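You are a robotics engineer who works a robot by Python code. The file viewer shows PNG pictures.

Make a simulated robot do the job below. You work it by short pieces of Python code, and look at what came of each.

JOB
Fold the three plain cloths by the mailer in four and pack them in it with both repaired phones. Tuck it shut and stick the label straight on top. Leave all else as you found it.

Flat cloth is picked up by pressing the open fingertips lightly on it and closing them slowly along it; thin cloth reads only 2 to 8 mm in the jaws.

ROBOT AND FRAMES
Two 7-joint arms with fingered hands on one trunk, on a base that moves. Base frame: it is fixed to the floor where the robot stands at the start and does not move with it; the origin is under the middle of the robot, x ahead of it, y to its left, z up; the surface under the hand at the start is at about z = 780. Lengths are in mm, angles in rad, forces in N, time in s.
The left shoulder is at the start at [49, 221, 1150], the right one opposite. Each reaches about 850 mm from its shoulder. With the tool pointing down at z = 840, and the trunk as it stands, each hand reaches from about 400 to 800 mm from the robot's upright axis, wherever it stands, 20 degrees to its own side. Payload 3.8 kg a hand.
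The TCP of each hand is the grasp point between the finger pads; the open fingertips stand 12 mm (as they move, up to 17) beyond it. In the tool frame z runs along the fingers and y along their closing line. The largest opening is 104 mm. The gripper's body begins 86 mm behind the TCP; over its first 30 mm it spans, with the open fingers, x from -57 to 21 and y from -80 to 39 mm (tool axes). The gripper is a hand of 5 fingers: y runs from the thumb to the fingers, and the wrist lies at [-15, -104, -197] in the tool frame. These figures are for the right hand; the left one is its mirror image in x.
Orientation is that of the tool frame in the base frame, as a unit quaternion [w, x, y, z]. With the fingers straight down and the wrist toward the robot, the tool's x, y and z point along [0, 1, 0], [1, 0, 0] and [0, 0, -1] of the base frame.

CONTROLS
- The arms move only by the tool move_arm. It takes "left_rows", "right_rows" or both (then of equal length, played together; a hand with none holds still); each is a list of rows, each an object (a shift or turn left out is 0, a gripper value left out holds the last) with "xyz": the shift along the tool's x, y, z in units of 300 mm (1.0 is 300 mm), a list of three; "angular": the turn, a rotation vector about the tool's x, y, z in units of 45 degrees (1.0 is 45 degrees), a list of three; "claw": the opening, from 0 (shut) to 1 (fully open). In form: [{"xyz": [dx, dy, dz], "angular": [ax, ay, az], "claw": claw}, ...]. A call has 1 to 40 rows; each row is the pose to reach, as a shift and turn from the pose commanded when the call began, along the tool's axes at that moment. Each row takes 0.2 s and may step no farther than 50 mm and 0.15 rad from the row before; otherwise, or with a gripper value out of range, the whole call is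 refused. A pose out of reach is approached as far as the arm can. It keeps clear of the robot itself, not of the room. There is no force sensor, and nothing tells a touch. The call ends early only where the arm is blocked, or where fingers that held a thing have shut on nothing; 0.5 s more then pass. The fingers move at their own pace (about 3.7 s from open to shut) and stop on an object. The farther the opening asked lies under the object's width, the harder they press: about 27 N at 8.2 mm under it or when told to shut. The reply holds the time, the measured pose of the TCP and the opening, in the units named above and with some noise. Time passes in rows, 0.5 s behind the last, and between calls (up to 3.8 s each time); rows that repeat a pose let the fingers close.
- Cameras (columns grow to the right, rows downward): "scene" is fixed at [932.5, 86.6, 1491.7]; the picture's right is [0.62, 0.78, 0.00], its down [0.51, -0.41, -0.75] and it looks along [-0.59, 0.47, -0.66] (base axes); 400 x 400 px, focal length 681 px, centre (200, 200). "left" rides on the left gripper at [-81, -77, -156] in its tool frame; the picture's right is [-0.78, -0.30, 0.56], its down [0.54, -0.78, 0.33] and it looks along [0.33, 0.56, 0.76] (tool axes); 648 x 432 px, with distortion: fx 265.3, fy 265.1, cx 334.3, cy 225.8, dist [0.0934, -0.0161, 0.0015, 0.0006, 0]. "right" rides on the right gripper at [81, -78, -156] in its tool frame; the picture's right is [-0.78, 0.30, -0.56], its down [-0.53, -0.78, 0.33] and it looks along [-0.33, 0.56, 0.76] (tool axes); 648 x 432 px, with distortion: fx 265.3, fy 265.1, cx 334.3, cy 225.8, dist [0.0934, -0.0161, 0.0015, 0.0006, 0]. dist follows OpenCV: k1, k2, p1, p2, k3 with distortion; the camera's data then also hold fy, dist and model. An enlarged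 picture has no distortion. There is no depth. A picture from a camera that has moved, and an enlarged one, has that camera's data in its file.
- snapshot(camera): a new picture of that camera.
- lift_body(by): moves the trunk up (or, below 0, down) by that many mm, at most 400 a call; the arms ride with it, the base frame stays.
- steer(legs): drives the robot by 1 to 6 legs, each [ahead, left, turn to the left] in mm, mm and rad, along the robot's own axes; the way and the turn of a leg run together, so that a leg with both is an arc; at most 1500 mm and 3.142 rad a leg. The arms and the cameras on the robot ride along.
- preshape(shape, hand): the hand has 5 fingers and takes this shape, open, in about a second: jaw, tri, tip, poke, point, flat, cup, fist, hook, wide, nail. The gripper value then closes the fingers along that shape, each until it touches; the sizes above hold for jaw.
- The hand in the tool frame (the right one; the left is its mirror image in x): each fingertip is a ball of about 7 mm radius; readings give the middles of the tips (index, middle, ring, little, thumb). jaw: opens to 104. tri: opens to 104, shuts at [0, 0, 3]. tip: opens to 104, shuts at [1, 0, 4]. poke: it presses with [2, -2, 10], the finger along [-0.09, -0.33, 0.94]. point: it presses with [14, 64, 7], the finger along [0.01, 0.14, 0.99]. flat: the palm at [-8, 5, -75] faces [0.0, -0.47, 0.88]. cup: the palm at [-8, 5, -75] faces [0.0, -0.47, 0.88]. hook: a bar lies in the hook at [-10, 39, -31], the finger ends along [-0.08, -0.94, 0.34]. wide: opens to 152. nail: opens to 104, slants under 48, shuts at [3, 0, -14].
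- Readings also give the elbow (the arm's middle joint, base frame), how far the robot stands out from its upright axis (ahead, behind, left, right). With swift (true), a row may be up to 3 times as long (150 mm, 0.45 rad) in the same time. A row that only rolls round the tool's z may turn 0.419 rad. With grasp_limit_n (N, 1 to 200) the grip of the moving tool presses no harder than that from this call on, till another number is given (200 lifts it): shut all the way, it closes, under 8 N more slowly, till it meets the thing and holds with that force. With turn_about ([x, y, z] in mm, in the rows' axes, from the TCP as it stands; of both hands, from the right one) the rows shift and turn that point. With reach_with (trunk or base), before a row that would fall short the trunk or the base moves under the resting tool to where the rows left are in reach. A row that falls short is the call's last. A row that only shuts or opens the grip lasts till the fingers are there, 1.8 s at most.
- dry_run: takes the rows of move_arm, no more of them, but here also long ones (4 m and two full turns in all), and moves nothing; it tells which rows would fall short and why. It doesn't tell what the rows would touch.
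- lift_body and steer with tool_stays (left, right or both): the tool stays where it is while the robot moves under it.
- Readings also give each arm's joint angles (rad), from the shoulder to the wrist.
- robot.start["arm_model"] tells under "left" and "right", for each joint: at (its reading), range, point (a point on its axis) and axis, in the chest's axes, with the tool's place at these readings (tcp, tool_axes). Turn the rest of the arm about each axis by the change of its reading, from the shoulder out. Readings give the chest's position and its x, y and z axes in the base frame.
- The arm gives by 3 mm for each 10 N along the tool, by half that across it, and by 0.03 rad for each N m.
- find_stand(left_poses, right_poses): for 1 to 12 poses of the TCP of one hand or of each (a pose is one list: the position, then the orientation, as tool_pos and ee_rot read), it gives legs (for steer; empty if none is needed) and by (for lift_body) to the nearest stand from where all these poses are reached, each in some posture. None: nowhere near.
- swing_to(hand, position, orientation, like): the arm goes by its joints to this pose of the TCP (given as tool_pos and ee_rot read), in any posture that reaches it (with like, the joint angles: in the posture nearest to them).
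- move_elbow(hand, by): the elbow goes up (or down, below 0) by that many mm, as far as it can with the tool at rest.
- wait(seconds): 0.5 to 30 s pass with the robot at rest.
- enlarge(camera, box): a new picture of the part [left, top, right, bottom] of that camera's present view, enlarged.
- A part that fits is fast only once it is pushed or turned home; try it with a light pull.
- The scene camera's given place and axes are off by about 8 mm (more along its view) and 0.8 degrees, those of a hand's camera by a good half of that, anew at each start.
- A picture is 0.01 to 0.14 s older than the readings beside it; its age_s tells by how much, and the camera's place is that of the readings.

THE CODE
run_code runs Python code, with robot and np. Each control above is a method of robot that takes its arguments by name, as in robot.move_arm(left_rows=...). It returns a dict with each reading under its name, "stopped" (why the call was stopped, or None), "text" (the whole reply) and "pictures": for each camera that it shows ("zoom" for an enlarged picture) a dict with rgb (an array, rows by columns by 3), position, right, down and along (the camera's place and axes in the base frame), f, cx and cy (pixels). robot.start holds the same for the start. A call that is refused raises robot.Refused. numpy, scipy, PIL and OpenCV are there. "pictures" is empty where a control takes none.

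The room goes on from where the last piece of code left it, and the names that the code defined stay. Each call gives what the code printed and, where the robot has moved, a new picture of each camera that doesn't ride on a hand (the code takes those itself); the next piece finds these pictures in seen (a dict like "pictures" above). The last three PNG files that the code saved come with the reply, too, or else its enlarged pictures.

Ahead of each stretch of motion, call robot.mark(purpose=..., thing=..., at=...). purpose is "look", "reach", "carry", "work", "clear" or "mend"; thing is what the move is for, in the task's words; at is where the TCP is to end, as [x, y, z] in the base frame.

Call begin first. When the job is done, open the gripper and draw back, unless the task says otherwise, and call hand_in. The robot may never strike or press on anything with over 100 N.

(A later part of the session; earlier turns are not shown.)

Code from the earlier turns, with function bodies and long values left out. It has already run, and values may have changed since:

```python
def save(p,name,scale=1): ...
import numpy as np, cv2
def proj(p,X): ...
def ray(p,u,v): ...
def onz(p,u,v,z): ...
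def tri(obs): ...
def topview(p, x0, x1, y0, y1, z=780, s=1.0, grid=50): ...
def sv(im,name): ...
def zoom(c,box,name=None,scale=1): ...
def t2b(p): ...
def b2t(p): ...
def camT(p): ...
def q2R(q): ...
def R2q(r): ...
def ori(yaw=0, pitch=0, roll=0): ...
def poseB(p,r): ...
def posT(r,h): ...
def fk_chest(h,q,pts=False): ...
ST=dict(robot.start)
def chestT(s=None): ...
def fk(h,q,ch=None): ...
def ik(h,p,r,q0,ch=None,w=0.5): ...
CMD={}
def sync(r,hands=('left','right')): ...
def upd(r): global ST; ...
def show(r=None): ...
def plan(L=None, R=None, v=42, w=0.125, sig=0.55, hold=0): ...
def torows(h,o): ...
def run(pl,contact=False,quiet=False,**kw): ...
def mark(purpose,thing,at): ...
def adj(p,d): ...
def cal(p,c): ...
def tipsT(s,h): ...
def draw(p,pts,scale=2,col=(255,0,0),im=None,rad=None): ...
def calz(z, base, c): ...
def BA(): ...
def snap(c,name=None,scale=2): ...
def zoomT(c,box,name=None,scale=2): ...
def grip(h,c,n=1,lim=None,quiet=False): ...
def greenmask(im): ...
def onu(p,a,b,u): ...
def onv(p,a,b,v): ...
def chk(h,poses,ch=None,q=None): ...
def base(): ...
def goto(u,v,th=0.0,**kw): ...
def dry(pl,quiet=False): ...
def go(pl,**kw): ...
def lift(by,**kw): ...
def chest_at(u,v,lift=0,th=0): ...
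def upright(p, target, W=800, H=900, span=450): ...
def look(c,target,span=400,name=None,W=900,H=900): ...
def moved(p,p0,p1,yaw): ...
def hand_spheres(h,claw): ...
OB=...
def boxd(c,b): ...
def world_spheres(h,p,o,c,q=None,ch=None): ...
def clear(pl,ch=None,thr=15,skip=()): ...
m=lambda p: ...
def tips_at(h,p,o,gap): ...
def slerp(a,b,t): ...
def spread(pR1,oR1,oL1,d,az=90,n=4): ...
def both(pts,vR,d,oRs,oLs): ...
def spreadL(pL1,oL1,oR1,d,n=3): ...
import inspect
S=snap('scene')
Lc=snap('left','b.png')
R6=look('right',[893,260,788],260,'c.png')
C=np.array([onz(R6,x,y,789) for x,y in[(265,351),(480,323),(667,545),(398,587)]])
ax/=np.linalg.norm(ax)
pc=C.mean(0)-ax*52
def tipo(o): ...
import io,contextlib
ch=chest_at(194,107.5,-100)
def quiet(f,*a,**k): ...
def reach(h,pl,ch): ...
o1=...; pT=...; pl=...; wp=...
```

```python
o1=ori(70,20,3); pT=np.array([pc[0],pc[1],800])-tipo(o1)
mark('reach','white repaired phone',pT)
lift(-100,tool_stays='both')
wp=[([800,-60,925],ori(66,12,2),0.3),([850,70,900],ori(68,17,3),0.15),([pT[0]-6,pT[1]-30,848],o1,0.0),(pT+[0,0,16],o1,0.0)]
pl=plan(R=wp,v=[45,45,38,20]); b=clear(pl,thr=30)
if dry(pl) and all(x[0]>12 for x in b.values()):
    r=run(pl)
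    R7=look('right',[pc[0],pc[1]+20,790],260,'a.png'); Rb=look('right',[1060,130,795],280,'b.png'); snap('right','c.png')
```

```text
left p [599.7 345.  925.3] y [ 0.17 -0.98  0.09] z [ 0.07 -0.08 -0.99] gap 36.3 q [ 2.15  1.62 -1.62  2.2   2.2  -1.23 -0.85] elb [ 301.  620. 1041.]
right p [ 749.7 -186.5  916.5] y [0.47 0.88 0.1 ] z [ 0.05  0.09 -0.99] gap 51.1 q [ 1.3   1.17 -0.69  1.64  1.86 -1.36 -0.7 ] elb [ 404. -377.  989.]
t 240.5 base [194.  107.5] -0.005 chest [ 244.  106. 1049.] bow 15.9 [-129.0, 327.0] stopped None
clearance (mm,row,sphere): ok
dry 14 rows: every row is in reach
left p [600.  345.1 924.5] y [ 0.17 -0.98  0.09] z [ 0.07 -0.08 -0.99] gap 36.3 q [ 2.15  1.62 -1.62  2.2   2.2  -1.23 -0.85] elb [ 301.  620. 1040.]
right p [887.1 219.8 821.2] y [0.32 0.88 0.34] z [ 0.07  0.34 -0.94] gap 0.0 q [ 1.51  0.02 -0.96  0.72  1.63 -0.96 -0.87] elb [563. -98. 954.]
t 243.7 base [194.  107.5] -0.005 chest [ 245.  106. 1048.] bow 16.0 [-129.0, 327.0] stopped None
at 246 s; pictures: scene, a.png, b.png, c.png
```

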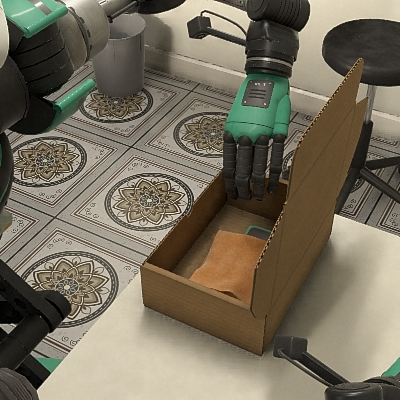

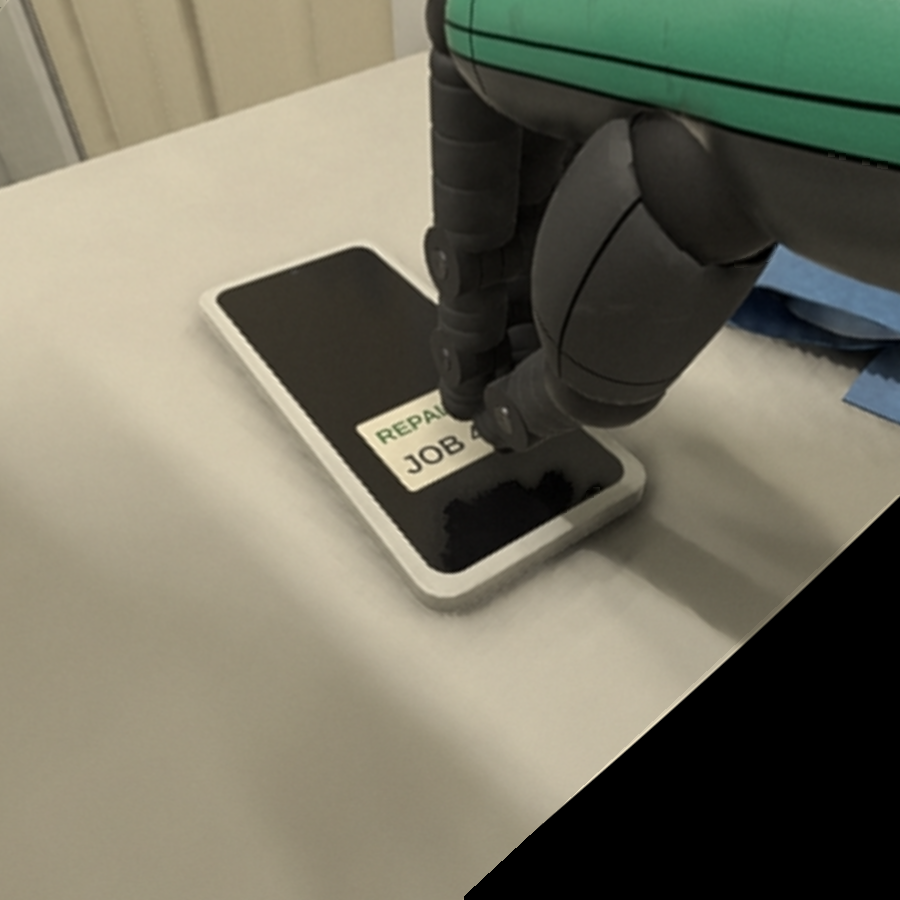

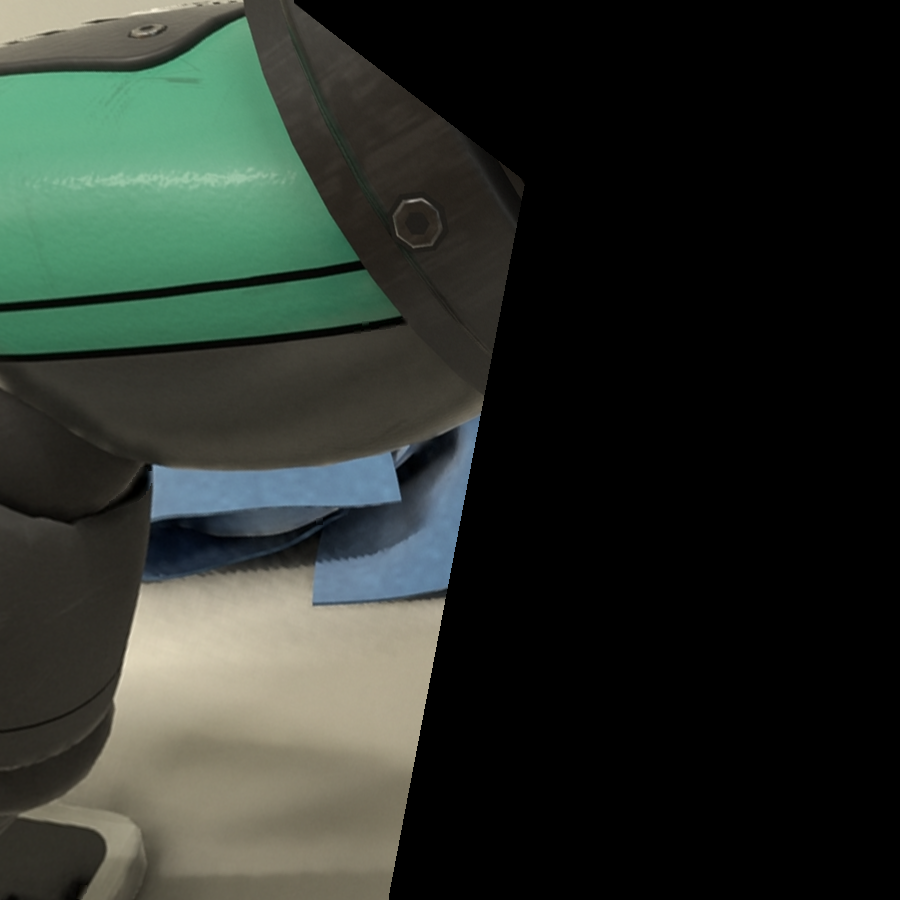

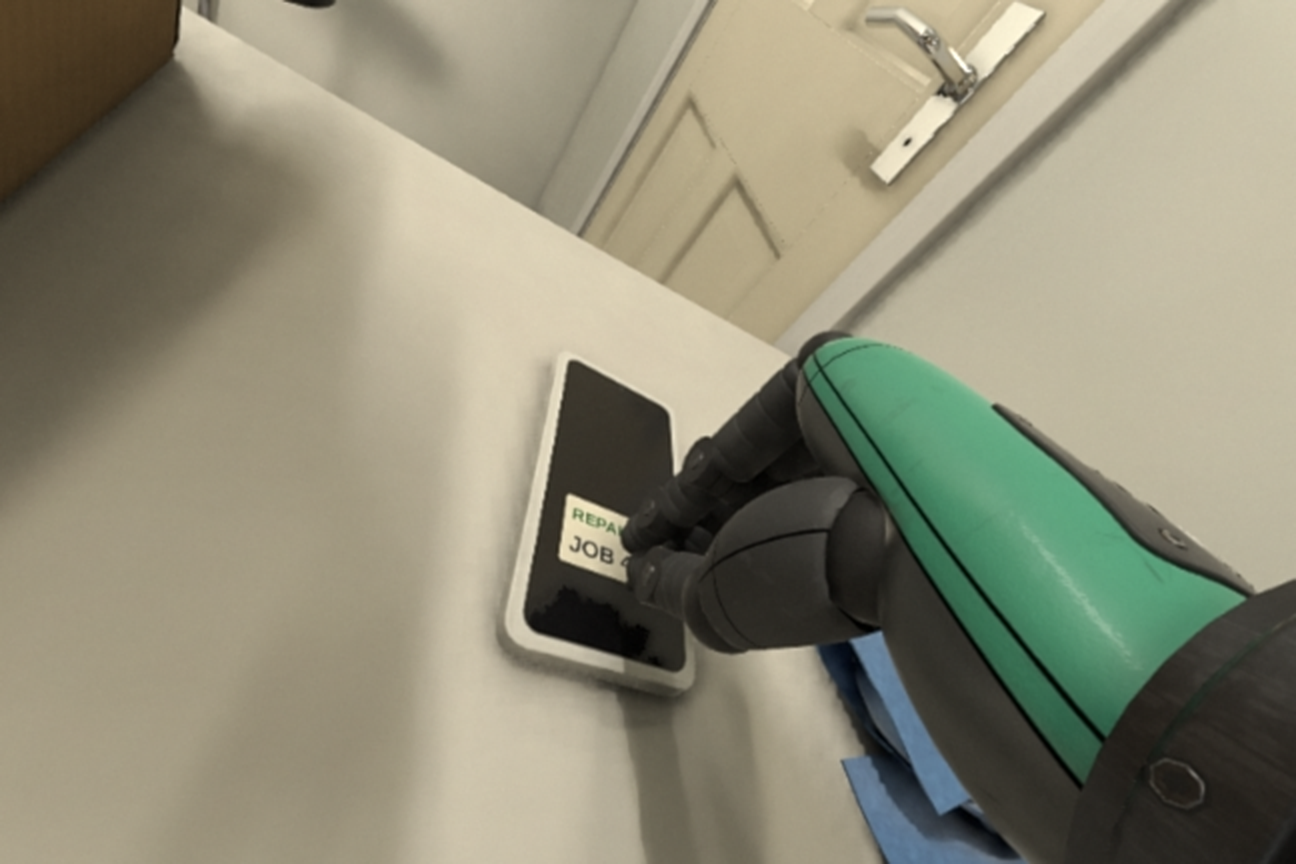

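```python
C2=np.array([onz(R7,x,y,789) for x,y in[(195,296),(368,237),(652,475),(440,602)]]); print(C2.round(),C2.mean(0).round(1))
print('blue raised corner',onz(Rb,401,500,810).round(),'flat corner',onz(Rb,313,604,781).round())
mark('work','slide white repaired phone out from behind the lid',[645,-15,803])
pl=plan(R=[([pT[0],pT[1],809],o1,0.0),([pT[0],pT[1],802],o1,0.0,2)],v=[10,5]); r=go(pl,contact=True); print(tipsT(ST,'right').round(1))
R7=look('right',[pc[0],pc[1]+20,790],260,'a.png')
```

```text
[[875. 357. 789.]
 [947. 344. 789.]
 [919. 188. 789.]
 [848. 200. 789.]] [897.4 272.4 789. ]
blue raised corner [1004.  142.  810.] flat corner [999. 166. 781.]
left p [599.6 345.  924.4] y [ 0.17 -0.98  0.09] z [ 0.07 -0.08 -0.99] gap 36.3 q [ 2.15  1.62 -1.62  2.2   2.2  -1.23 -0.85] elb [ 301.  620. 1040.]
right p [887.5 219.4 803.3] y [0.32 0.88 0.34] z [ 0.07  0.34 -0.94] gap 0.0 q [ 1.48  0.   -0.95  0.69  1.63 -0.95 -0.92] elb [561. -93. 948.]
t 247.2 base [194.  107.5] -0.005 chest [ 245.  106. 1048.] bow 16.0 [-129.0, 327.0] stopped None
[[881.3 223.6 800.3]
 [899.2 218.9 800.2]
 [914.9 214.2 803.2]
 [929.2 206.5 813.8]
 [887.7 214.2 800.8]]
at 247 s; pictures: scene, a.png
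```

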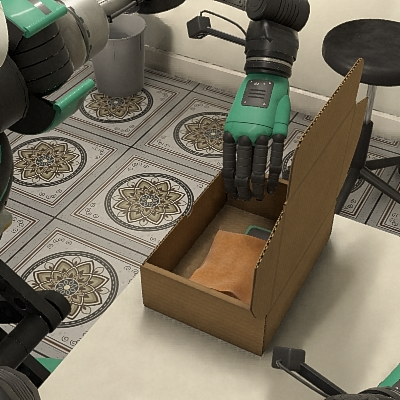

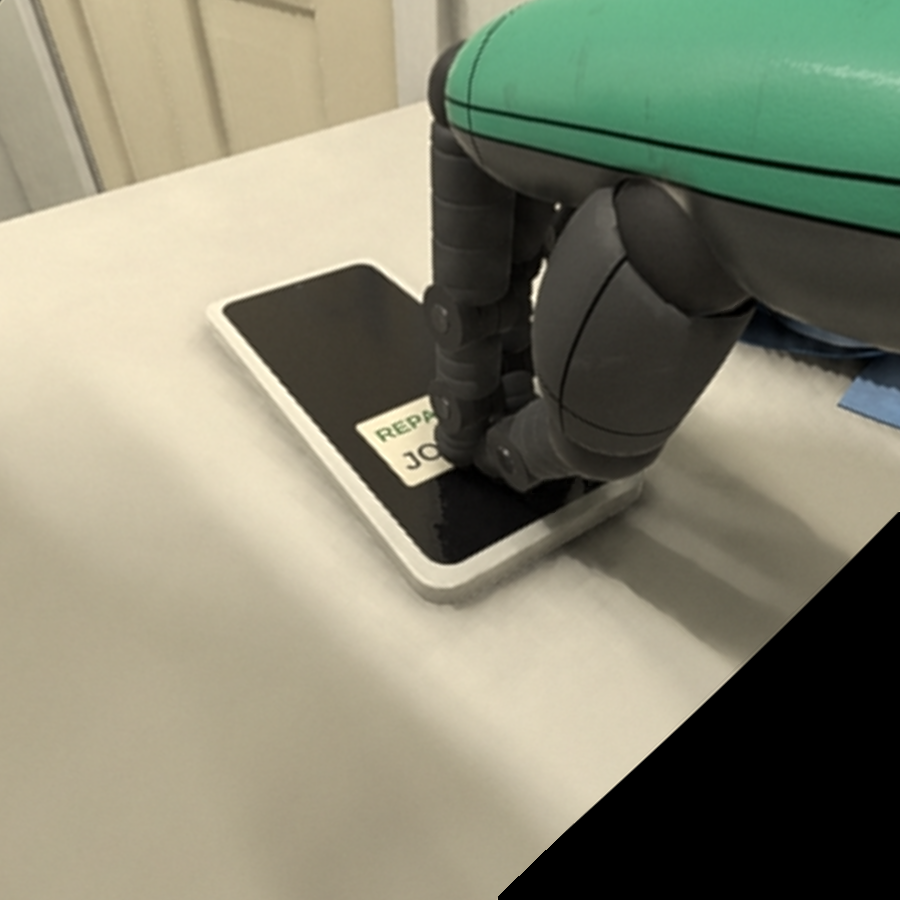

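```python
o2=ori(68,15,3)
pl=plan(R=[([pT[0]-3,pT[1]-3,800.3],o1,0.0),([800,130,800.3],o2,0.0)],v=[4,20]); clear(pl,thr=25); r=go(pl,contact=True); print(tipsT(ST,'right').round(1))
R8=look('right',[830,170,790],300,'a.png'); Rb2=look('right',[1060,130,795],280,'b.png')
```

```text
clearance (mm,row,sphere): ok
left p [600.1 345.3 924.4] y [ 0.17 -0.98  0.09] z [ 0.07 -0.08 -0.99] gap 36.3 q [ 2.15  1.62 -1.62  2.2   2.2  -1.23 -0.85] elb [ 301.  620. 1040.]
right p [800.2 129.8 798.8] y [0.36 0.9  0.26] z [ 0.05  0.26 -0.96] gap 0.0 q [ 1.31  0.49 -1.02  1.48  1.49 -0.96 -0.48] elb [ 520. -232.  911.]
t 249.6 base [194.  107.5] -0.005 chest [ 245.  107. 1048.] bow 16.0 [-129.0, 327.0] stopped None
[[796.  137.6 796.8]
 [812.4 130.2 795.2]
 [827.4 123.7 798.4]
 [841.7 116.3 809.2]
 [799.1 126.8 797.4]]
at 250 s; pictures: scene, a.png, b.png
```

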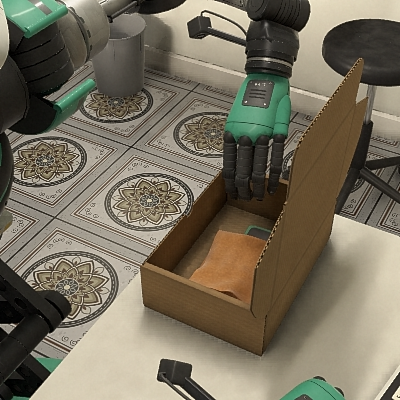

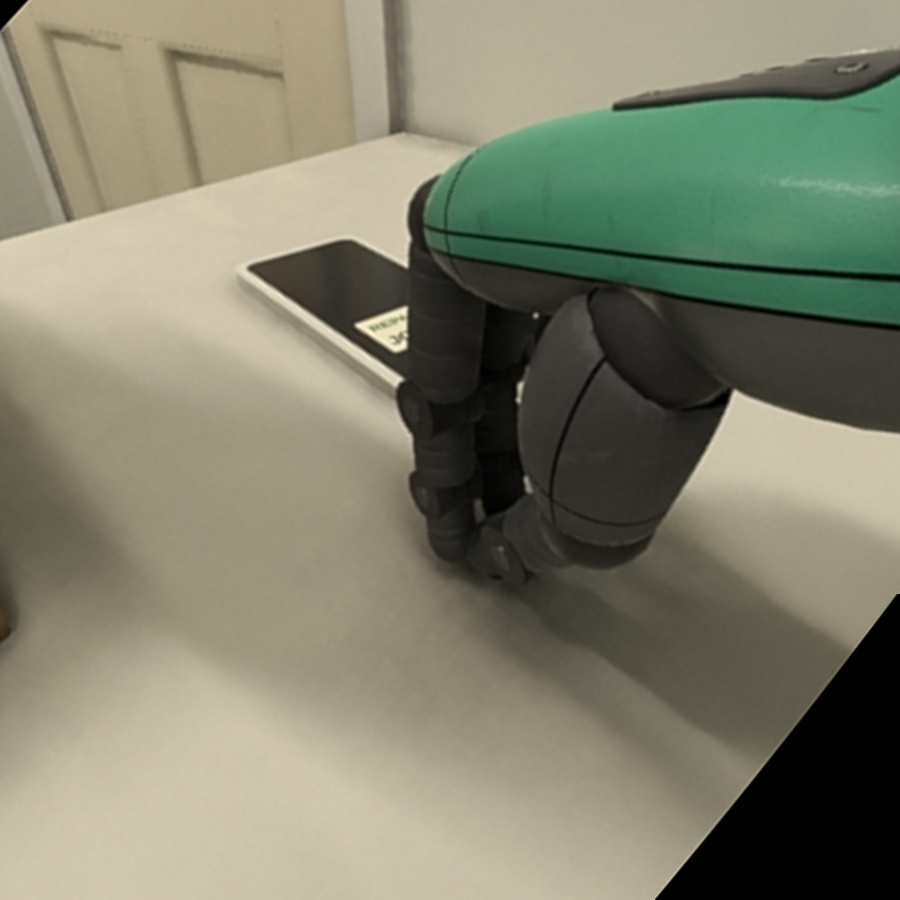

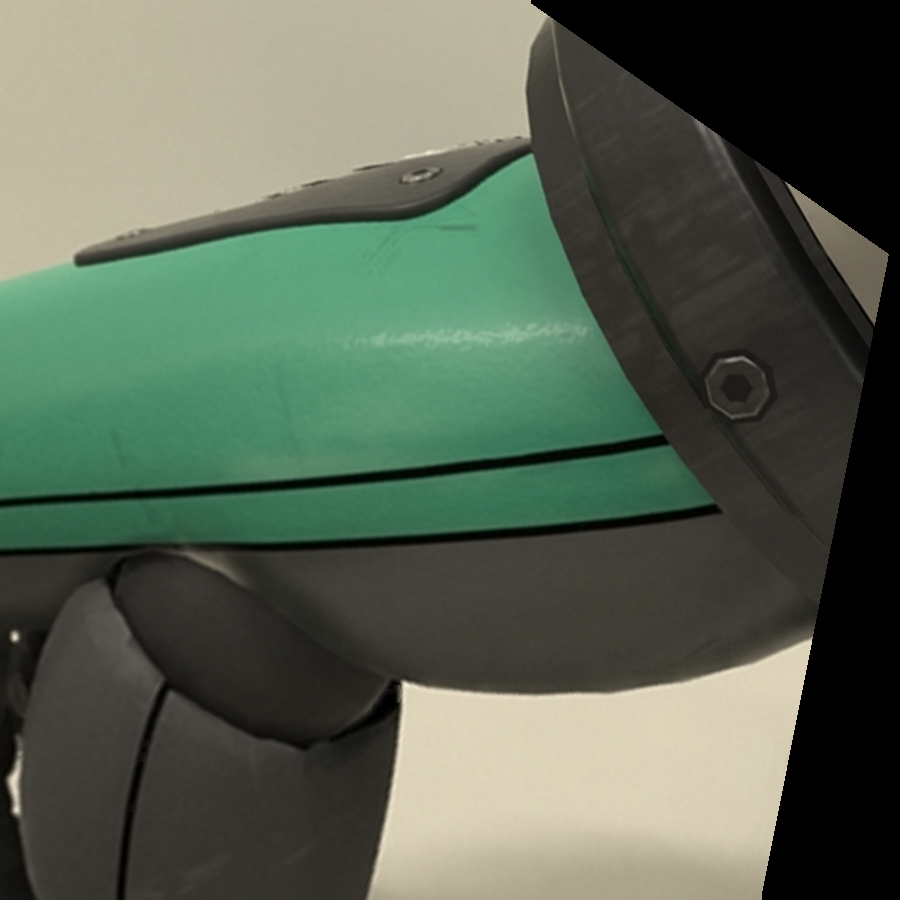

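```python
print([onz(R8,x,y,789).round() for x,y in[(232,269),(354,235),(404,381)]])
ch0=chestT(ST); print(ch0[0])
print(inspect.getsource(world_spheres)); 
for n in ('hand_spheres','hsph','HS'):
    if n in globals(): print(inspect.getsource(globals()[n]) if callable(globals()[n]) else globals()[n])
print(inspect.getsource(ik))
```

```text
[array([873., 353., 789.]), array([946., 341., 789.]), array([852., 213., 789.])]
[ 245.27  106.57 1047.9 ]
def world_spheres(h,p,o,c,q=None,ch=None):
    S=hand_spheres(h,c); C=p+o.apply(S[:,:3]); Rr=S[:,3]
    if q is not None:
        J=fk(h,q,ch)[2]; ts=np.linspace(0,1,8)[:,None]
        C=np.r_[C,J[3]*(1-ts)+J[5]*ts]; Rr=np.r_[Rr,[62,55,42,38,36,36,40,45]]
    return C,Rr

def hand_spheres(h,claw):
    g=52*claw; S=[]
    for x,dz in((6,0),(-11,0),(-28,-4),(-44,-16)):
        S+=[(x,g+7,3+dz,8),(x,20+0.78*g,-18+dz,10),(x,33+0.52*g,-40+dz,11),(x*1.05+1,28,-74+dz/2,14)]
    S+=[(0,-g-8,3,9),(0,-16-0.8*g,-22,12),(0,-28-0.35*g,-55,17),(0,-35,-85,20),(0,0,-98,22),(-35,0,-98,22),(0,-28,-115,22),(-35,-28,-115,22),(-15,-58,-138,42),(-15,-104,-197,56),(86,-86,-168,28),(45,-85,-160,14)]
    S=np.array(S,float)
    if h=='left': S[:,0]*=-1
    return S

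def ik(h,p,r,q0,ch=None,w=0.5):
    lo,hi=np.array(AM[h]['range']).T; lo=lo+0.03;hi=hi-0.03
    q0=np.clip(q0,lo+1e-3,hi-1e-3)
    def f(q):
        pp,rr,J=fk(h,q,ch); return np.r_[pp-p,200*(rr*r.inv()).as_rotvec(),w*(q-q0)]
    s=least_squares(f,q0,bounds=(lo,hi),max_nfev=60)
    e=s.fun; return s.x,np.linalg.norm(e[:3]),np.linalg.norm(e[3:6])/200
at 250 s; pictures: none, as the robot has not moved
```

```python
PC=C2.mean(0); axp=(C2[0]+C2[1]-C2[2]-C2[3]); axp/=np.linalg.norm(axp); nrm=np.array([axp[1],-axp[0],0]); print(PC,axp,np.degrees(np.arctan2(nrm[1],nrm[0])))
def opentips(c):
    g=52*c; return np.array([[6,g+7,3],[-11,g+7,4],[-28,g+8,0],[-43,g+5,-19],[0,-g-8,2]])
def grasp_pose(s,yaw,rol,c=0.92,tipz=789.5):
    # pitch levels thumb with lowest finger
    best=None
    for pit in np.arange(-4,12,0.25):
        o=ori(yaw,pit,rol); T=o.apply(opentips(c)); e=abs(T[4,2]-T[:3,2].min())
        if best is None or e<best[0]: best=(e,pit,o,T)
    e,pit,o,T=best
    mid=(T[4]+T[1])/2; p=PC-axp*s-mid; p[2]=tipz-T[4,2]
    return p,o,pit,T+p
q0=np.array(ST['right_joint angles'])
for s in (30,42):
  for yaw in (0,10,20):
    for rol in (8,15,22):
        p,o,pit,T=grasp_pose(s,yaw,rol); q,e1,e2=ik('right',p,o,q0); Cc,Rr=world_spheres('right',p,o,0.92,q)
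        d=np.minimum(boxd(Cc,OB['flapR']),boxd(Cc,OB['lid']))-Rr; j=d.argmin()
        loc=np.c_[(T-PC)@nrm,(T-PC)@axp,T[:,2]].round()
        print(s,yaw,rol,'pit',pit,'err',round(e1,1),'q4',q[3].round(2),'clr',d[j].round(),j,'elb',fk('right',q)[2][3].round(),'thumb',loc[4],'idx',loc[0],'mid',loc[1],'ring',loc[2])
```

```text
[897.36 272.36 789.  ] [0.17 0.98 0.  ] -9.959302744679317
30 0 8 pit 1.75 err 0.0 q4 0.78 clr -27.0 33 elb [558. -35. 975.] thumb [-55. -34. 790.] idx [ 52.  -9. 793.] mid [ 55. -26. 789.] ring [ 59. -43. 791.]
30 0 15 pit 2.75 err 0.0 q4 0.92 clr -10.0 34 elb [557. -60. 950.] thumb [-55. -35. 790.] idx [ 52. -10. 795.] mid [ 55. -25. 790.] ring [ 59. -42. 790.]
30 0 22 pit 4.5 err 0.0 q4 1.04 clr -8.0 34 elb [550. -78. 922.] thumb [-55. -35. 790.] idx [ 52. -10. 800.] mid [ 55. -25. 792.] ring [ 60. -42. 790.]
30 10 8 pit 1.75 err 0.0 q4 0.81 clr -9.0 33 elb [560. -48. 971.] thumb [-54. -44. 790.] idx [ 48.  -0. 793.] mid [ 54. -16. 789.] ring [ 61. -32. 791.]
30 10 15 pit 2.75 err 0.0 q4 0.91 clr 3.0 34 elb [559. -69. 952.] thumb [-54. -44. 790.] idx [ 48.  -1. 795.] mid [ 54. -16. 790.] ring [ 61. -32. 790.]
30 10 22 pit 4.5 err 0.0 q4 0.99 clr 15.0 34 elb [554. -86. 930.] thumb [-54. -44. 790.] idx [ 48.  -1. 800.] mid [ 54. -16. 792.] ring [ 61. -31. 790.]
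30 20 8 pit 1.75 err 0.0 q4 0.79 clr 7.0 33 elb [562. -55. 972.] thumb [-51. -53. 790.] idx [ 42.   7. 793.] mid [ 51.  -7. 789.] ring [ 60. -22. 791.]
30 20 15 pit 2.75 err 0.0 q4 0.85 clr 22.0 34 elb [562. -72. 959.] thumb [-51. -53. 790.] idx [ 42.   7. 795.] mid [ 51.  -7. 790.] ring [ 60. -21. 790.]
30 20 22 pit 4.5 err 0.0 q4 0.9 clr 37.0 34 elb [559. -89. 944.] thumb [-50. -54. 790.] idx [ 42.   7. 800.] mid [ 50.  -6. 792.] ring [ 60. -21. 790.]
42 0 8 pit 1.75 err 0.0 q4 0.86 clr -14.0 33 elb [560. -50. 967.] thumb [-55. -46. 790.] idx [ 52. -21. 793.] mid [ 55. -38. 789.] ring [ 59. -55. 791.]
42 0 15 pit 2.75 err 0.0 q4 0.99 clr -10.0 34 elb [557. -72. 943.] thumb [-55. -47. 790.] idx [ 52. -22. 795.] mid [ 55. -37. 790.] ring [ 59. -54. 790.]
42 0 22 pit 4.5 err 0.0 q4 1.09 clr -1.0 25 elb [548. -89. 915.] thumb [-55. -47. 790.] idx [ 52. -22. 800.] mid [ 55. -37. 792.] ring [ 60. -54. 790.]
42 10 8 pit 1.75 err 0.0 q4 0.88 clr -2.0 34 elb [561. -63. 963.] thumb [-54. -56. 790.] idx [ 48. -12. 793.] mid [ 54. -28. 789.] ring [ 61. -44. 791.]
42 10 15 pit 2.75 err 0.0 q4 0.97 clr 8.0 34 elb [559. -82. 945.] thumb [-54. -56. 790.] idx [ 48. -13. 795.] mid [ 54. -28. 790.] ring [ 61. -44. 790.]
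42 10 22 pit 4.5 err 0.0 q4 1.05 clr 17.0 25 elb [552. -98. 924.] thumb [-54. -56. 790.] idx [ 48. -13. 800.] mid [ 54. -28. 792.] ring [ 61. -43. 790.]
42 20 8 pit 1.75 err 0.0 q4 0.87 clr 12.0 34 elb [563. -70. 965.] thumb [-51. -65. 790.] idx [ 42.  -5. 793.] mid [ 51. -19. 789.] ring [ 60. -34. 791.]
42 20 15 pit 2.75 err 0.0 q4 0.91 clr 27.0 34 elb [562. -86. 953.] thumb [-51. -65. 790.] idx [ 42.  -5. 795.] mid [ 51. -19. 790.] ring [ 60. -33. 790.]
42 20 22 pit 4.5 err 0.0 q4 0.96 clr 39.0 26 elb [ 558. -101.  938.] thumb [-50. -66. 790.] idx [ 42.  -5. 800.] mid [ 50. -18. 792.] ring [ 60. -33. 790.]
at 250 s; pictures: none, as the robot has not moved
```

```python
pG,oG,pit,T=grasp_pose(28,20,15,0.94,tipz=789.5); print(pG,pit)
mark('mend','white repaired phone',pG)
wp=[([825,125,822],ori(55,12,8),0.3),([865,140,832],ori(30,6,15),0.7),([pG[0],pG[1]-30,826],oG,0.94),(pG+[0,0,17],oG,0.94,2)]
pl=plan(R=wp,v=[30,30,25,15],w=0.11); b=clear(pl,thr=30)
if dry(pl) and all(x[0]>12 for x in b.values()):
    r=run(pl); print(tipsT(ST,'right').round(1))
    R7=look('right',[PC[0],PC[1]-25,790],260,'a.png'); Rb=look('right',[1060,130,795],280,'b.png'); look('scene',[760,150,930],400,'c.png')
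```

```text
[891.24 249.14 794.16] 2.75
clearance (mm,row,sphere): {('right', 'flapR'): (14, 6, 26)}
dry 14 rows: every row is in reach
left p [600.1 345.2 924.5] y [ 0.17 -0.98  0.09] z [ 0.07 -0.08 -0.99] gap 36.3 q [ 2.15  1.62 -1.62  2.2   2.2  -1.23 -0.85] elb [ 301.  620. 1040.]
right p [891.4 249.4 810.7] y [0.94 0.34 0.05] z [-0.04  0.26 -0.97] gap 94.7 q [ 1.61 -0.05 -1.24  0.85  1.02 -0.94  0.61] elb [566. -75. 976.]
t 252.8 base [194.  107.5] -0.005 chest [ 245.  106. 1048.] bow 16.0 [-129.0, 327.0] stopped None
[[941.7 274.4 810.6]
 [946.9 259.9 806.8]
 [953.5 244.  805.5]
 [957.2 224.4 818.9]
 [837.5 230.4 806.1]]
at 253 s; pictures: scene, a.png, b.png, c.png
```

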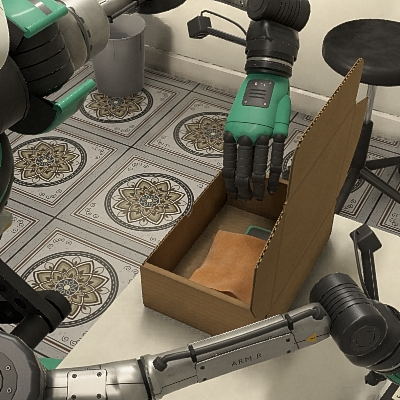

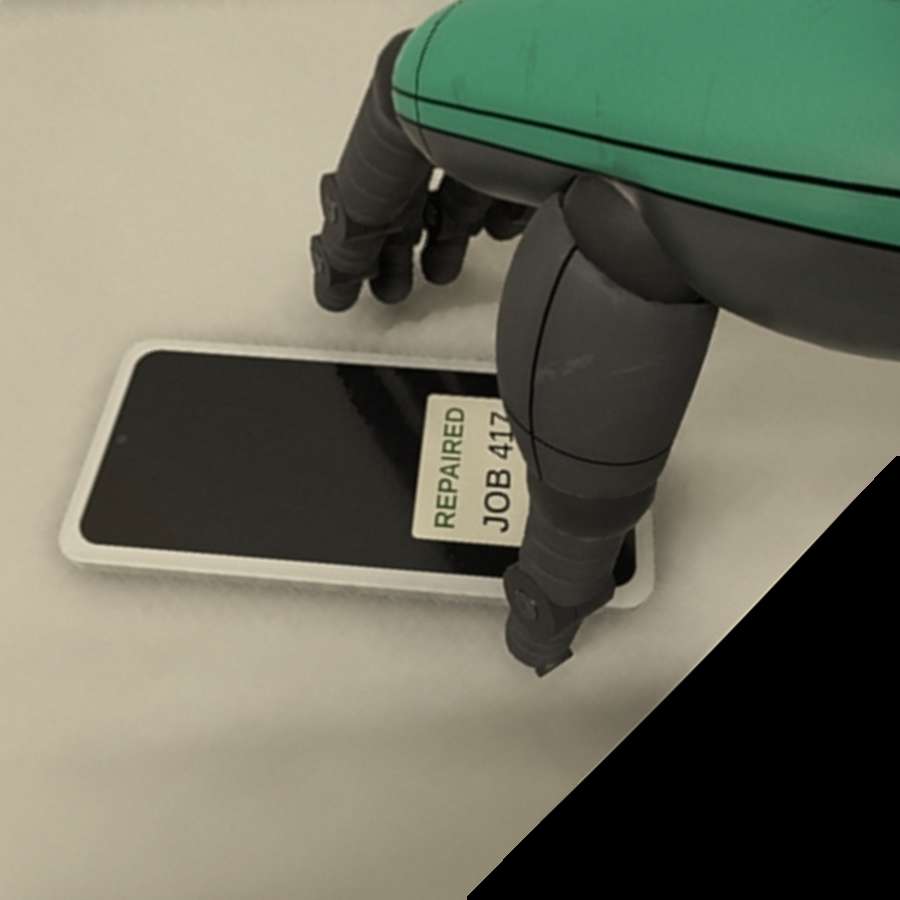

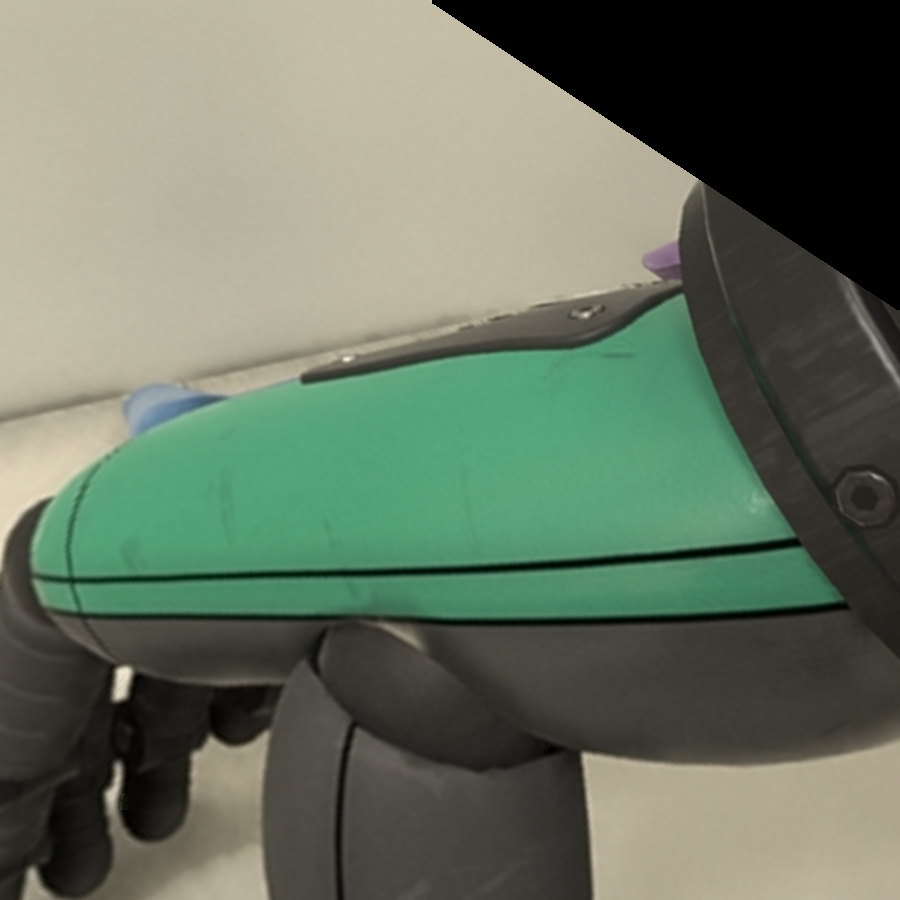

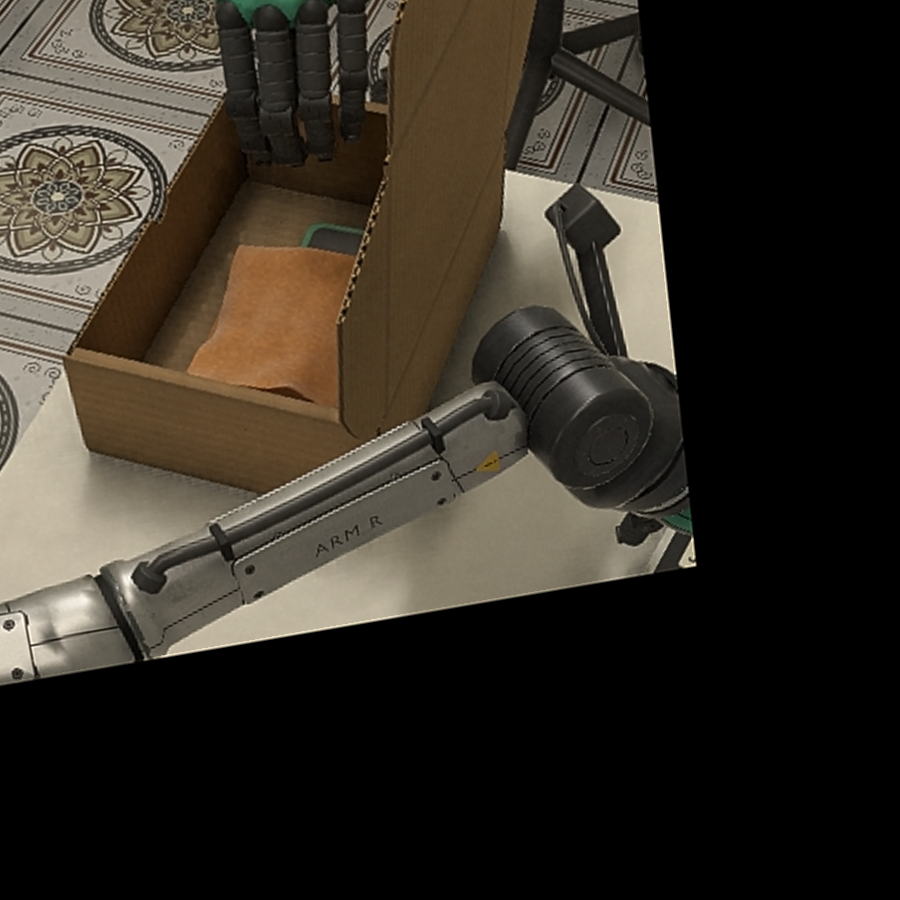

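```python
C3=np.array([onz(R7,x,y,789) for x,y in[(54,556),(131,337),(657,610)]]); print(C3.round()); PC3=(C3[1]+C3[2])/2; print(PC3)
T=tipsT(ST,'right'); print(np.c_[(T-PC3)@nrm,(T-PC3)@axp].round())
PC=PC3.copy(); pG,oG,pit,T=grasp_pose(14,20,15,0.94,tipz=789.5); print(pG)
pl=plan(R=[(pG+[0,0,8],oG,0.94),(pG+[0,0,-2.5],oG,0.94,2)],v=[14,6]); b=clear(pl,thr=30)
r=go(pl,contact=True); print(tipsT(ST,'right').round(1),CMD['right'][0])
R7=look('right',[PC[0],PC[1]-15,790],240,'a.png')
```

```text
[[875. 357. 789.]
 [947. 344. 789.]
 [846. 198. 789.]]
[896.72 271.08 789.  ]
[[ 44.  11.]
 [ 51.  -2.]
 [ 61. -17.]
 [ 68. -35.]
 [-51. -50.]]
[893.02 261.66 794.16]
clearance (mm,row,sphere): {('right', 'flapR'): (15, 3, 33)}
left p [599.3 344.9 924.5] y [ 0.17 -0.98  0.09] z [ 0.07 -0.08 -0.99] gap 36.3 q [ 2.15  1.62 -1.62  2.2   2.2  -1.23 -0.85] elb [ 301.  620. 1040.]
right p [893.2 261.5 794.1] y [0.94 0.34 0.05] z [-0.04  0.26 -0.96] gap 94.3 q [ 1.66 -0.09 -1.42  0.76  1.17 -0.82  0.62] elb [567. -61. 988.]
t 254.3 base [194.  107.4] -0.005 chest [ 244.  106. 1048.] bow 16.0 [-129.0, 327.0] stopped None
[[943.4 286.5 794.2]
 [948.6 271.9 790.4]
 [956.7 255.7 789.8]
 [958.9 235.8 803.2]
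 [839.2 242.6 789.2]] [893.02 261.66 791.66]
at 254 s; pictures: scene, a.png
```

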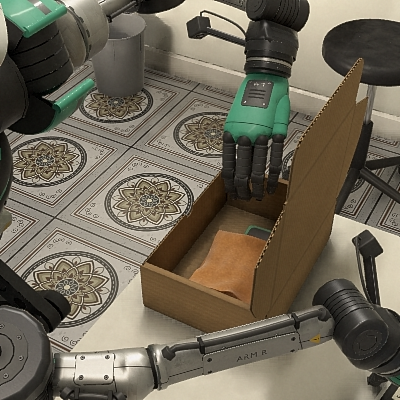

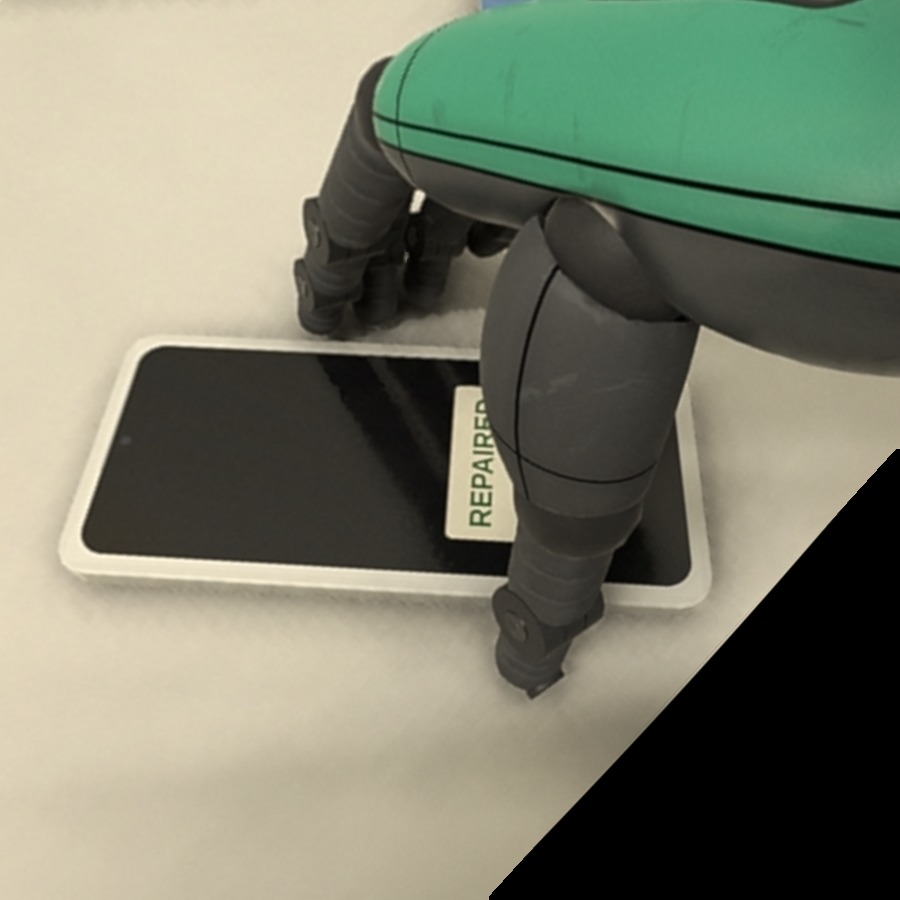

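```python
p,o=CMD['right']
pl={'right':[(p,o,c) for c in (0.88,0.82,0.76,0.70,0.64,0.58,0.55,0.55,0.55,0.55)]}
r=run(pl,contact=True,grasp_limit_n=16); print(tipsT(ST,'right').round(1))
R7=look('right',[PC[0],PC[1]-15,790],240,'a.png')
```

```text
right off by [-0.5  0.2  3.6] 0.006
left p [599.2 345.  924.7] y [ 0.17 -0.98  0.09] z [ 0.07 -0.08 -0.99] gap 36.3 q [ 2.15  1.62 -1.62  2.2   2.2  -1.23 -0.85] elb [ 301.  620. 1040.]
right p [892.5 261.8 795.3] y [0.94 0.34 0.05] z [-0.05  0.26 -0.96] gap 88.1 q [ 1.67 -0.09 -1.41  0.75  1.18 -0.83  0.61] elb [566. -60. 989.]
t 256.9 base [194.  107.5] -0.005 chest [ 244.  106. 1048.] bow 16.0 [-129.0, 327.0] stopped None
[[936.7 284.9 795.6]
 [944.7 271.2 791. ]
 [948.4 254.3 789.9]
 [951.5 236.6 800.1]
 [844.6 246.5 789.9]]
at 257 s; pictures: scene, a.png
```

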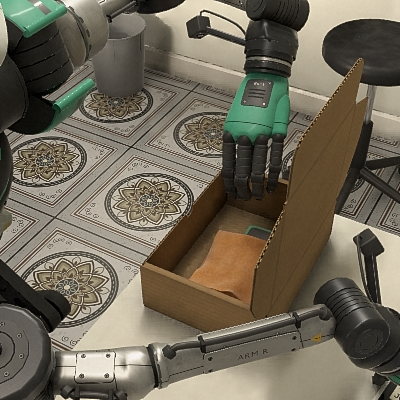

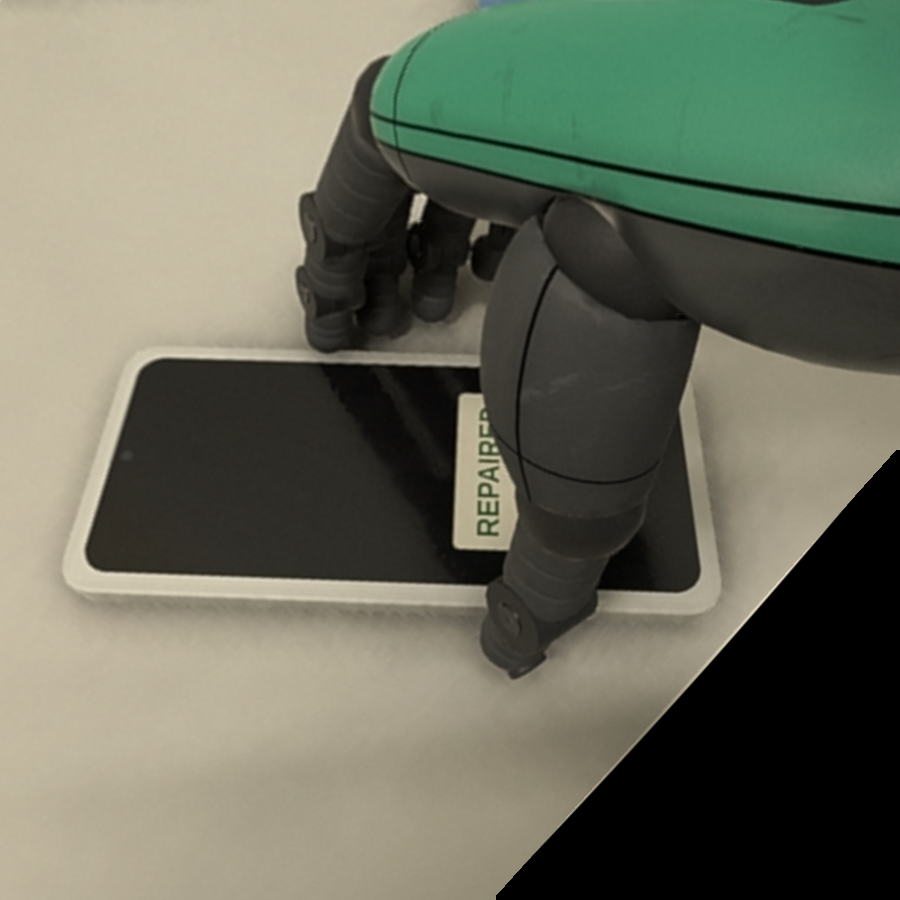

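```python
p,o=CMD['right']; p1=p+[0,0,2.5]
pl={'right':[(p1,o,0.55)]*4}
r=run(pl,contact=True,quiet=True); print(ST['right_finger_gap'],tipsT(ST,'right').round(1))
mark('carry','white repaired phone',[670,20,794])
pl=plan(R=[(p1+[-18,-28,0],o,0.55)],v=10); r=go(pl,contact=True);print(tipsT(ST,'right').round(1))
R7=look('right',[PC[0]-18,PC[1]-43,790],240,'a.png')
```

```text
right off by [-0.7  0.5  2.7] 0.005
85.1 [[933.3 284.6 796.4]
 [941.2 269.1 792.8]
 [944.4 252.2 790.5]
 [951.  236.4 801.5]
 [851.4 249.2 790.8]]
right off by [1.5 2.5 5.1] 0.022
left p [599.2 345.5 924.6] y [ 0.17 -0.98  0.09] z [ 0.07 -0.08 -0.99] gap 36.3 q [ 2.15  1.62 -1.62  2.2   2.2  -1.23 -0.85] elb [ 301.  620. 1040.]
right p [876.5 236.1 799.3] y [0.94 0.35 0.07] z [-0.03  0.27 -0.96] gap 58.5 q [ 1.67  0.09 -1.46  1.03  1.13 -0.83  0.76] elb [ 572. -114.  988.]
t 259.8 base [194.  107.5] -0.005 chest [ 244.  107. 1048.] bow 16.0 [-129.0, 327.0] stopped None
[[903.1 253.3 799.3]
 [926.2 244.8 796.2]
 [927.1 225.6 794. ]
 [924.1 207.7 801.7]
 [844.2 228.1 794. ]]
at 260 s; pictures: scene, a.png
```

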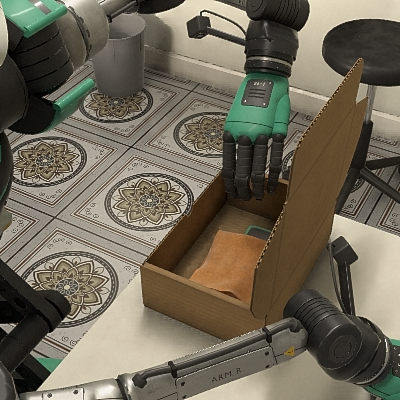

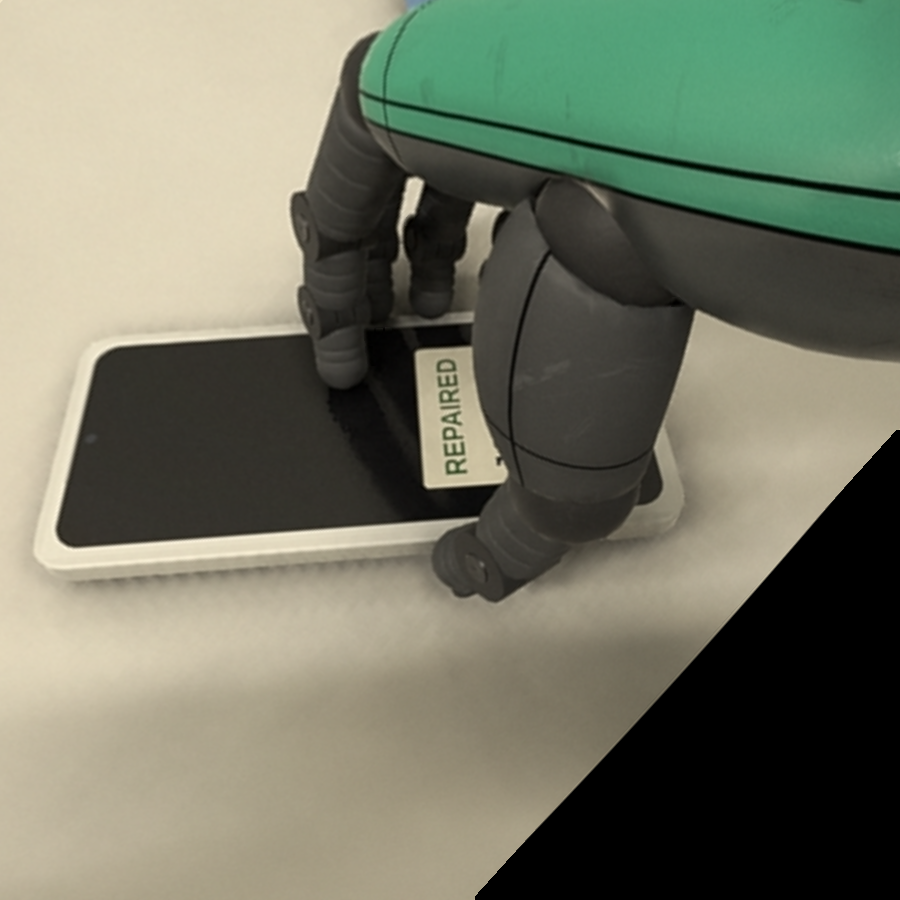

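```python
C4=np.array([onz(R7,x,y,789) for x,y in[(28,556),(86,337),(692,518)]]); print(C4.round(),((C4[1]+C4[2])/2).round())
p,o=CMD['right']
pl=plan(R=[([850,165,794.5],o,0.55)],v=12); clear(pl,thr=20); r=go(pl,contact=True);print(tipsT(ST,'right').round(1))
R7=look('right',[850,165,790],300,'a.png')
```

```text
[[862. 336. 789.]
 [930. 329. 789.]
 [852. 169. 789.]] [891. 249. 789.]
clearance (mm,row,sphere): {('right', 'lid'): (11, 3, 26), ('right', 'flapR'): (1, 7, 26)}
right off by [0.5 2.1 4.4] 0.021
left p [599.3 345.5 924.6] y [ 0.17 -0.98  0.09] z [ 0.07 -0.08 -0.99] gap 36.3 q [ 2.15  1.62 -1.62  2.2   2.2  -1.23 -0.85] elb [ 301.  620. 1040.]
right p [850.5 167.1 798.9] y [0.94 0.34 0.07] z [-0.03  0.27 -0.96] gap 59.6 q [ 1.66  0.37 -1.47  1.37  1.09 -0.86  0.83] elb [ 560. -194.  985.]
t 262.0 base [194.  107.5] -0.005 chest [ 244.  107. 1048.] bow 16.0 [-129.0, 327.0] stopped None
[[877.1 184.3 798.9]
 [898.4 175.2 795.3]
 [899.4 157.1 795.3]
 [897.3 138.  801.8]
 [817.  156.7 794.5]]
at 262 s; pictures: scene, a.png
```

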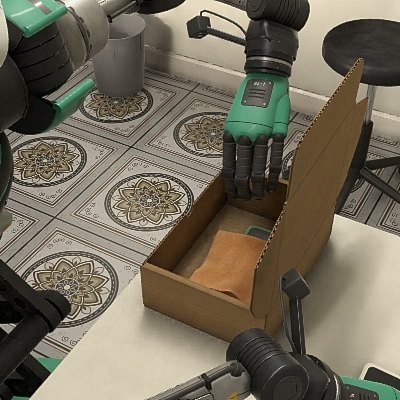

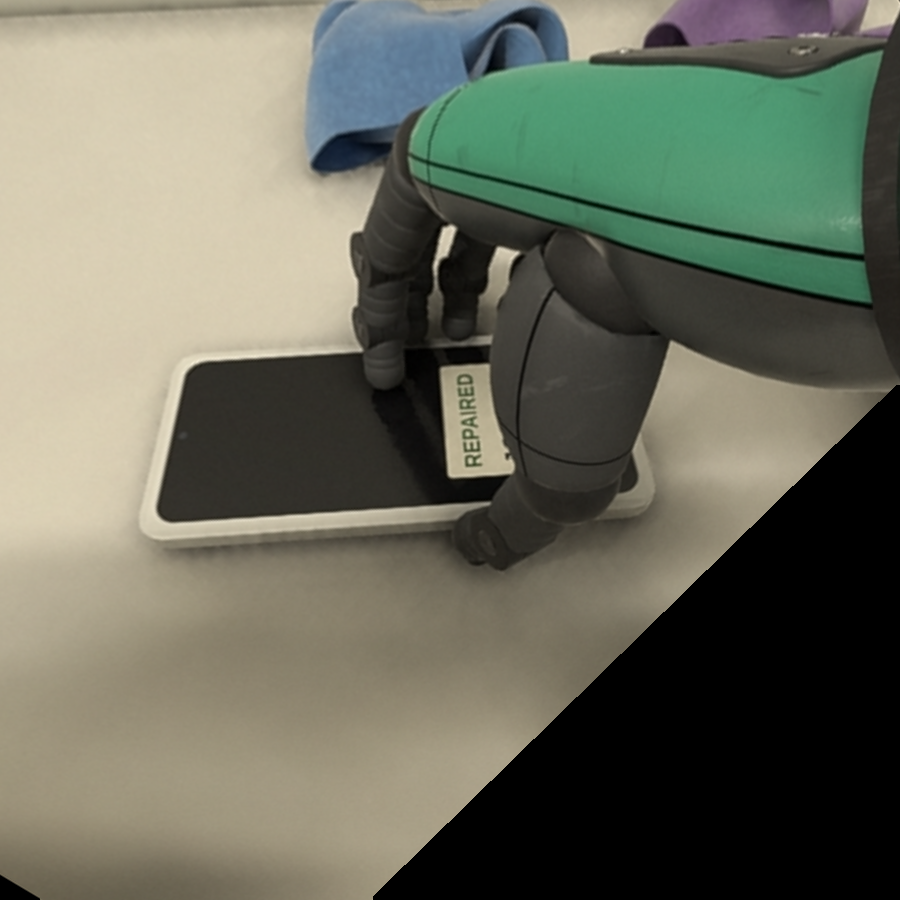

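```python
p,o=CMD['right']
pl=plan(R=[([850,112,794.5],o,0.55),([815,80,794.5],o,0.55),([700,52,794.5],o,0.55)],v=[14,16,18]); b=clear(pl,thr=25)
if all(x[0]>=0 for x in b.values()): r=go(pl,contact=True);print(tipsT(ST,'right').round(1))
R7=look('right',[715,65,790],300,'a.png'); Rb=look('right',[1060,130,795],280,'b.png')
```

```text
clearance (mm,row,sphere): {('right', 'flapR'): (1, 0, 26), ('right', 'printer'): (6, 10, 15), ('right', 'label'): (20, 12, 15)}
right off by [2.  1.  4.3] 0.023
left p [599.6 345.5 924.6] y [ 0.17 -0.98  0.09] z [ 0.07 -0.08 -0.99] gap 36.3 q [ 2.15  1.62 -1.62  2.2   2.2  -1.23 -0.85] elb [ 301.  620. 1040.]
right p [702.   53.  798.8] y [0.94 0.34 0.07] z [-0.02  0.27 -0.96] gap 59.2 q [ 1.57  0.98 -1.46  2.17  0.92 -0.92  1.07] elb [ 462. -342.  988.]
t 265.6 base [194.  107.5] -0.005 chest [ 244.  107. 1048.] bow 16.0 [-129.0, 327.0] stopped None
[[728.6  69.7 798.4]
 [750.9  61.2 795.6]
 [751.4  43.3 794.8]
 [748.7  23.6 801.9]
 [669.3  44.6 793.2]]
at 266 s; pictures: scene, a.png, b.png
```

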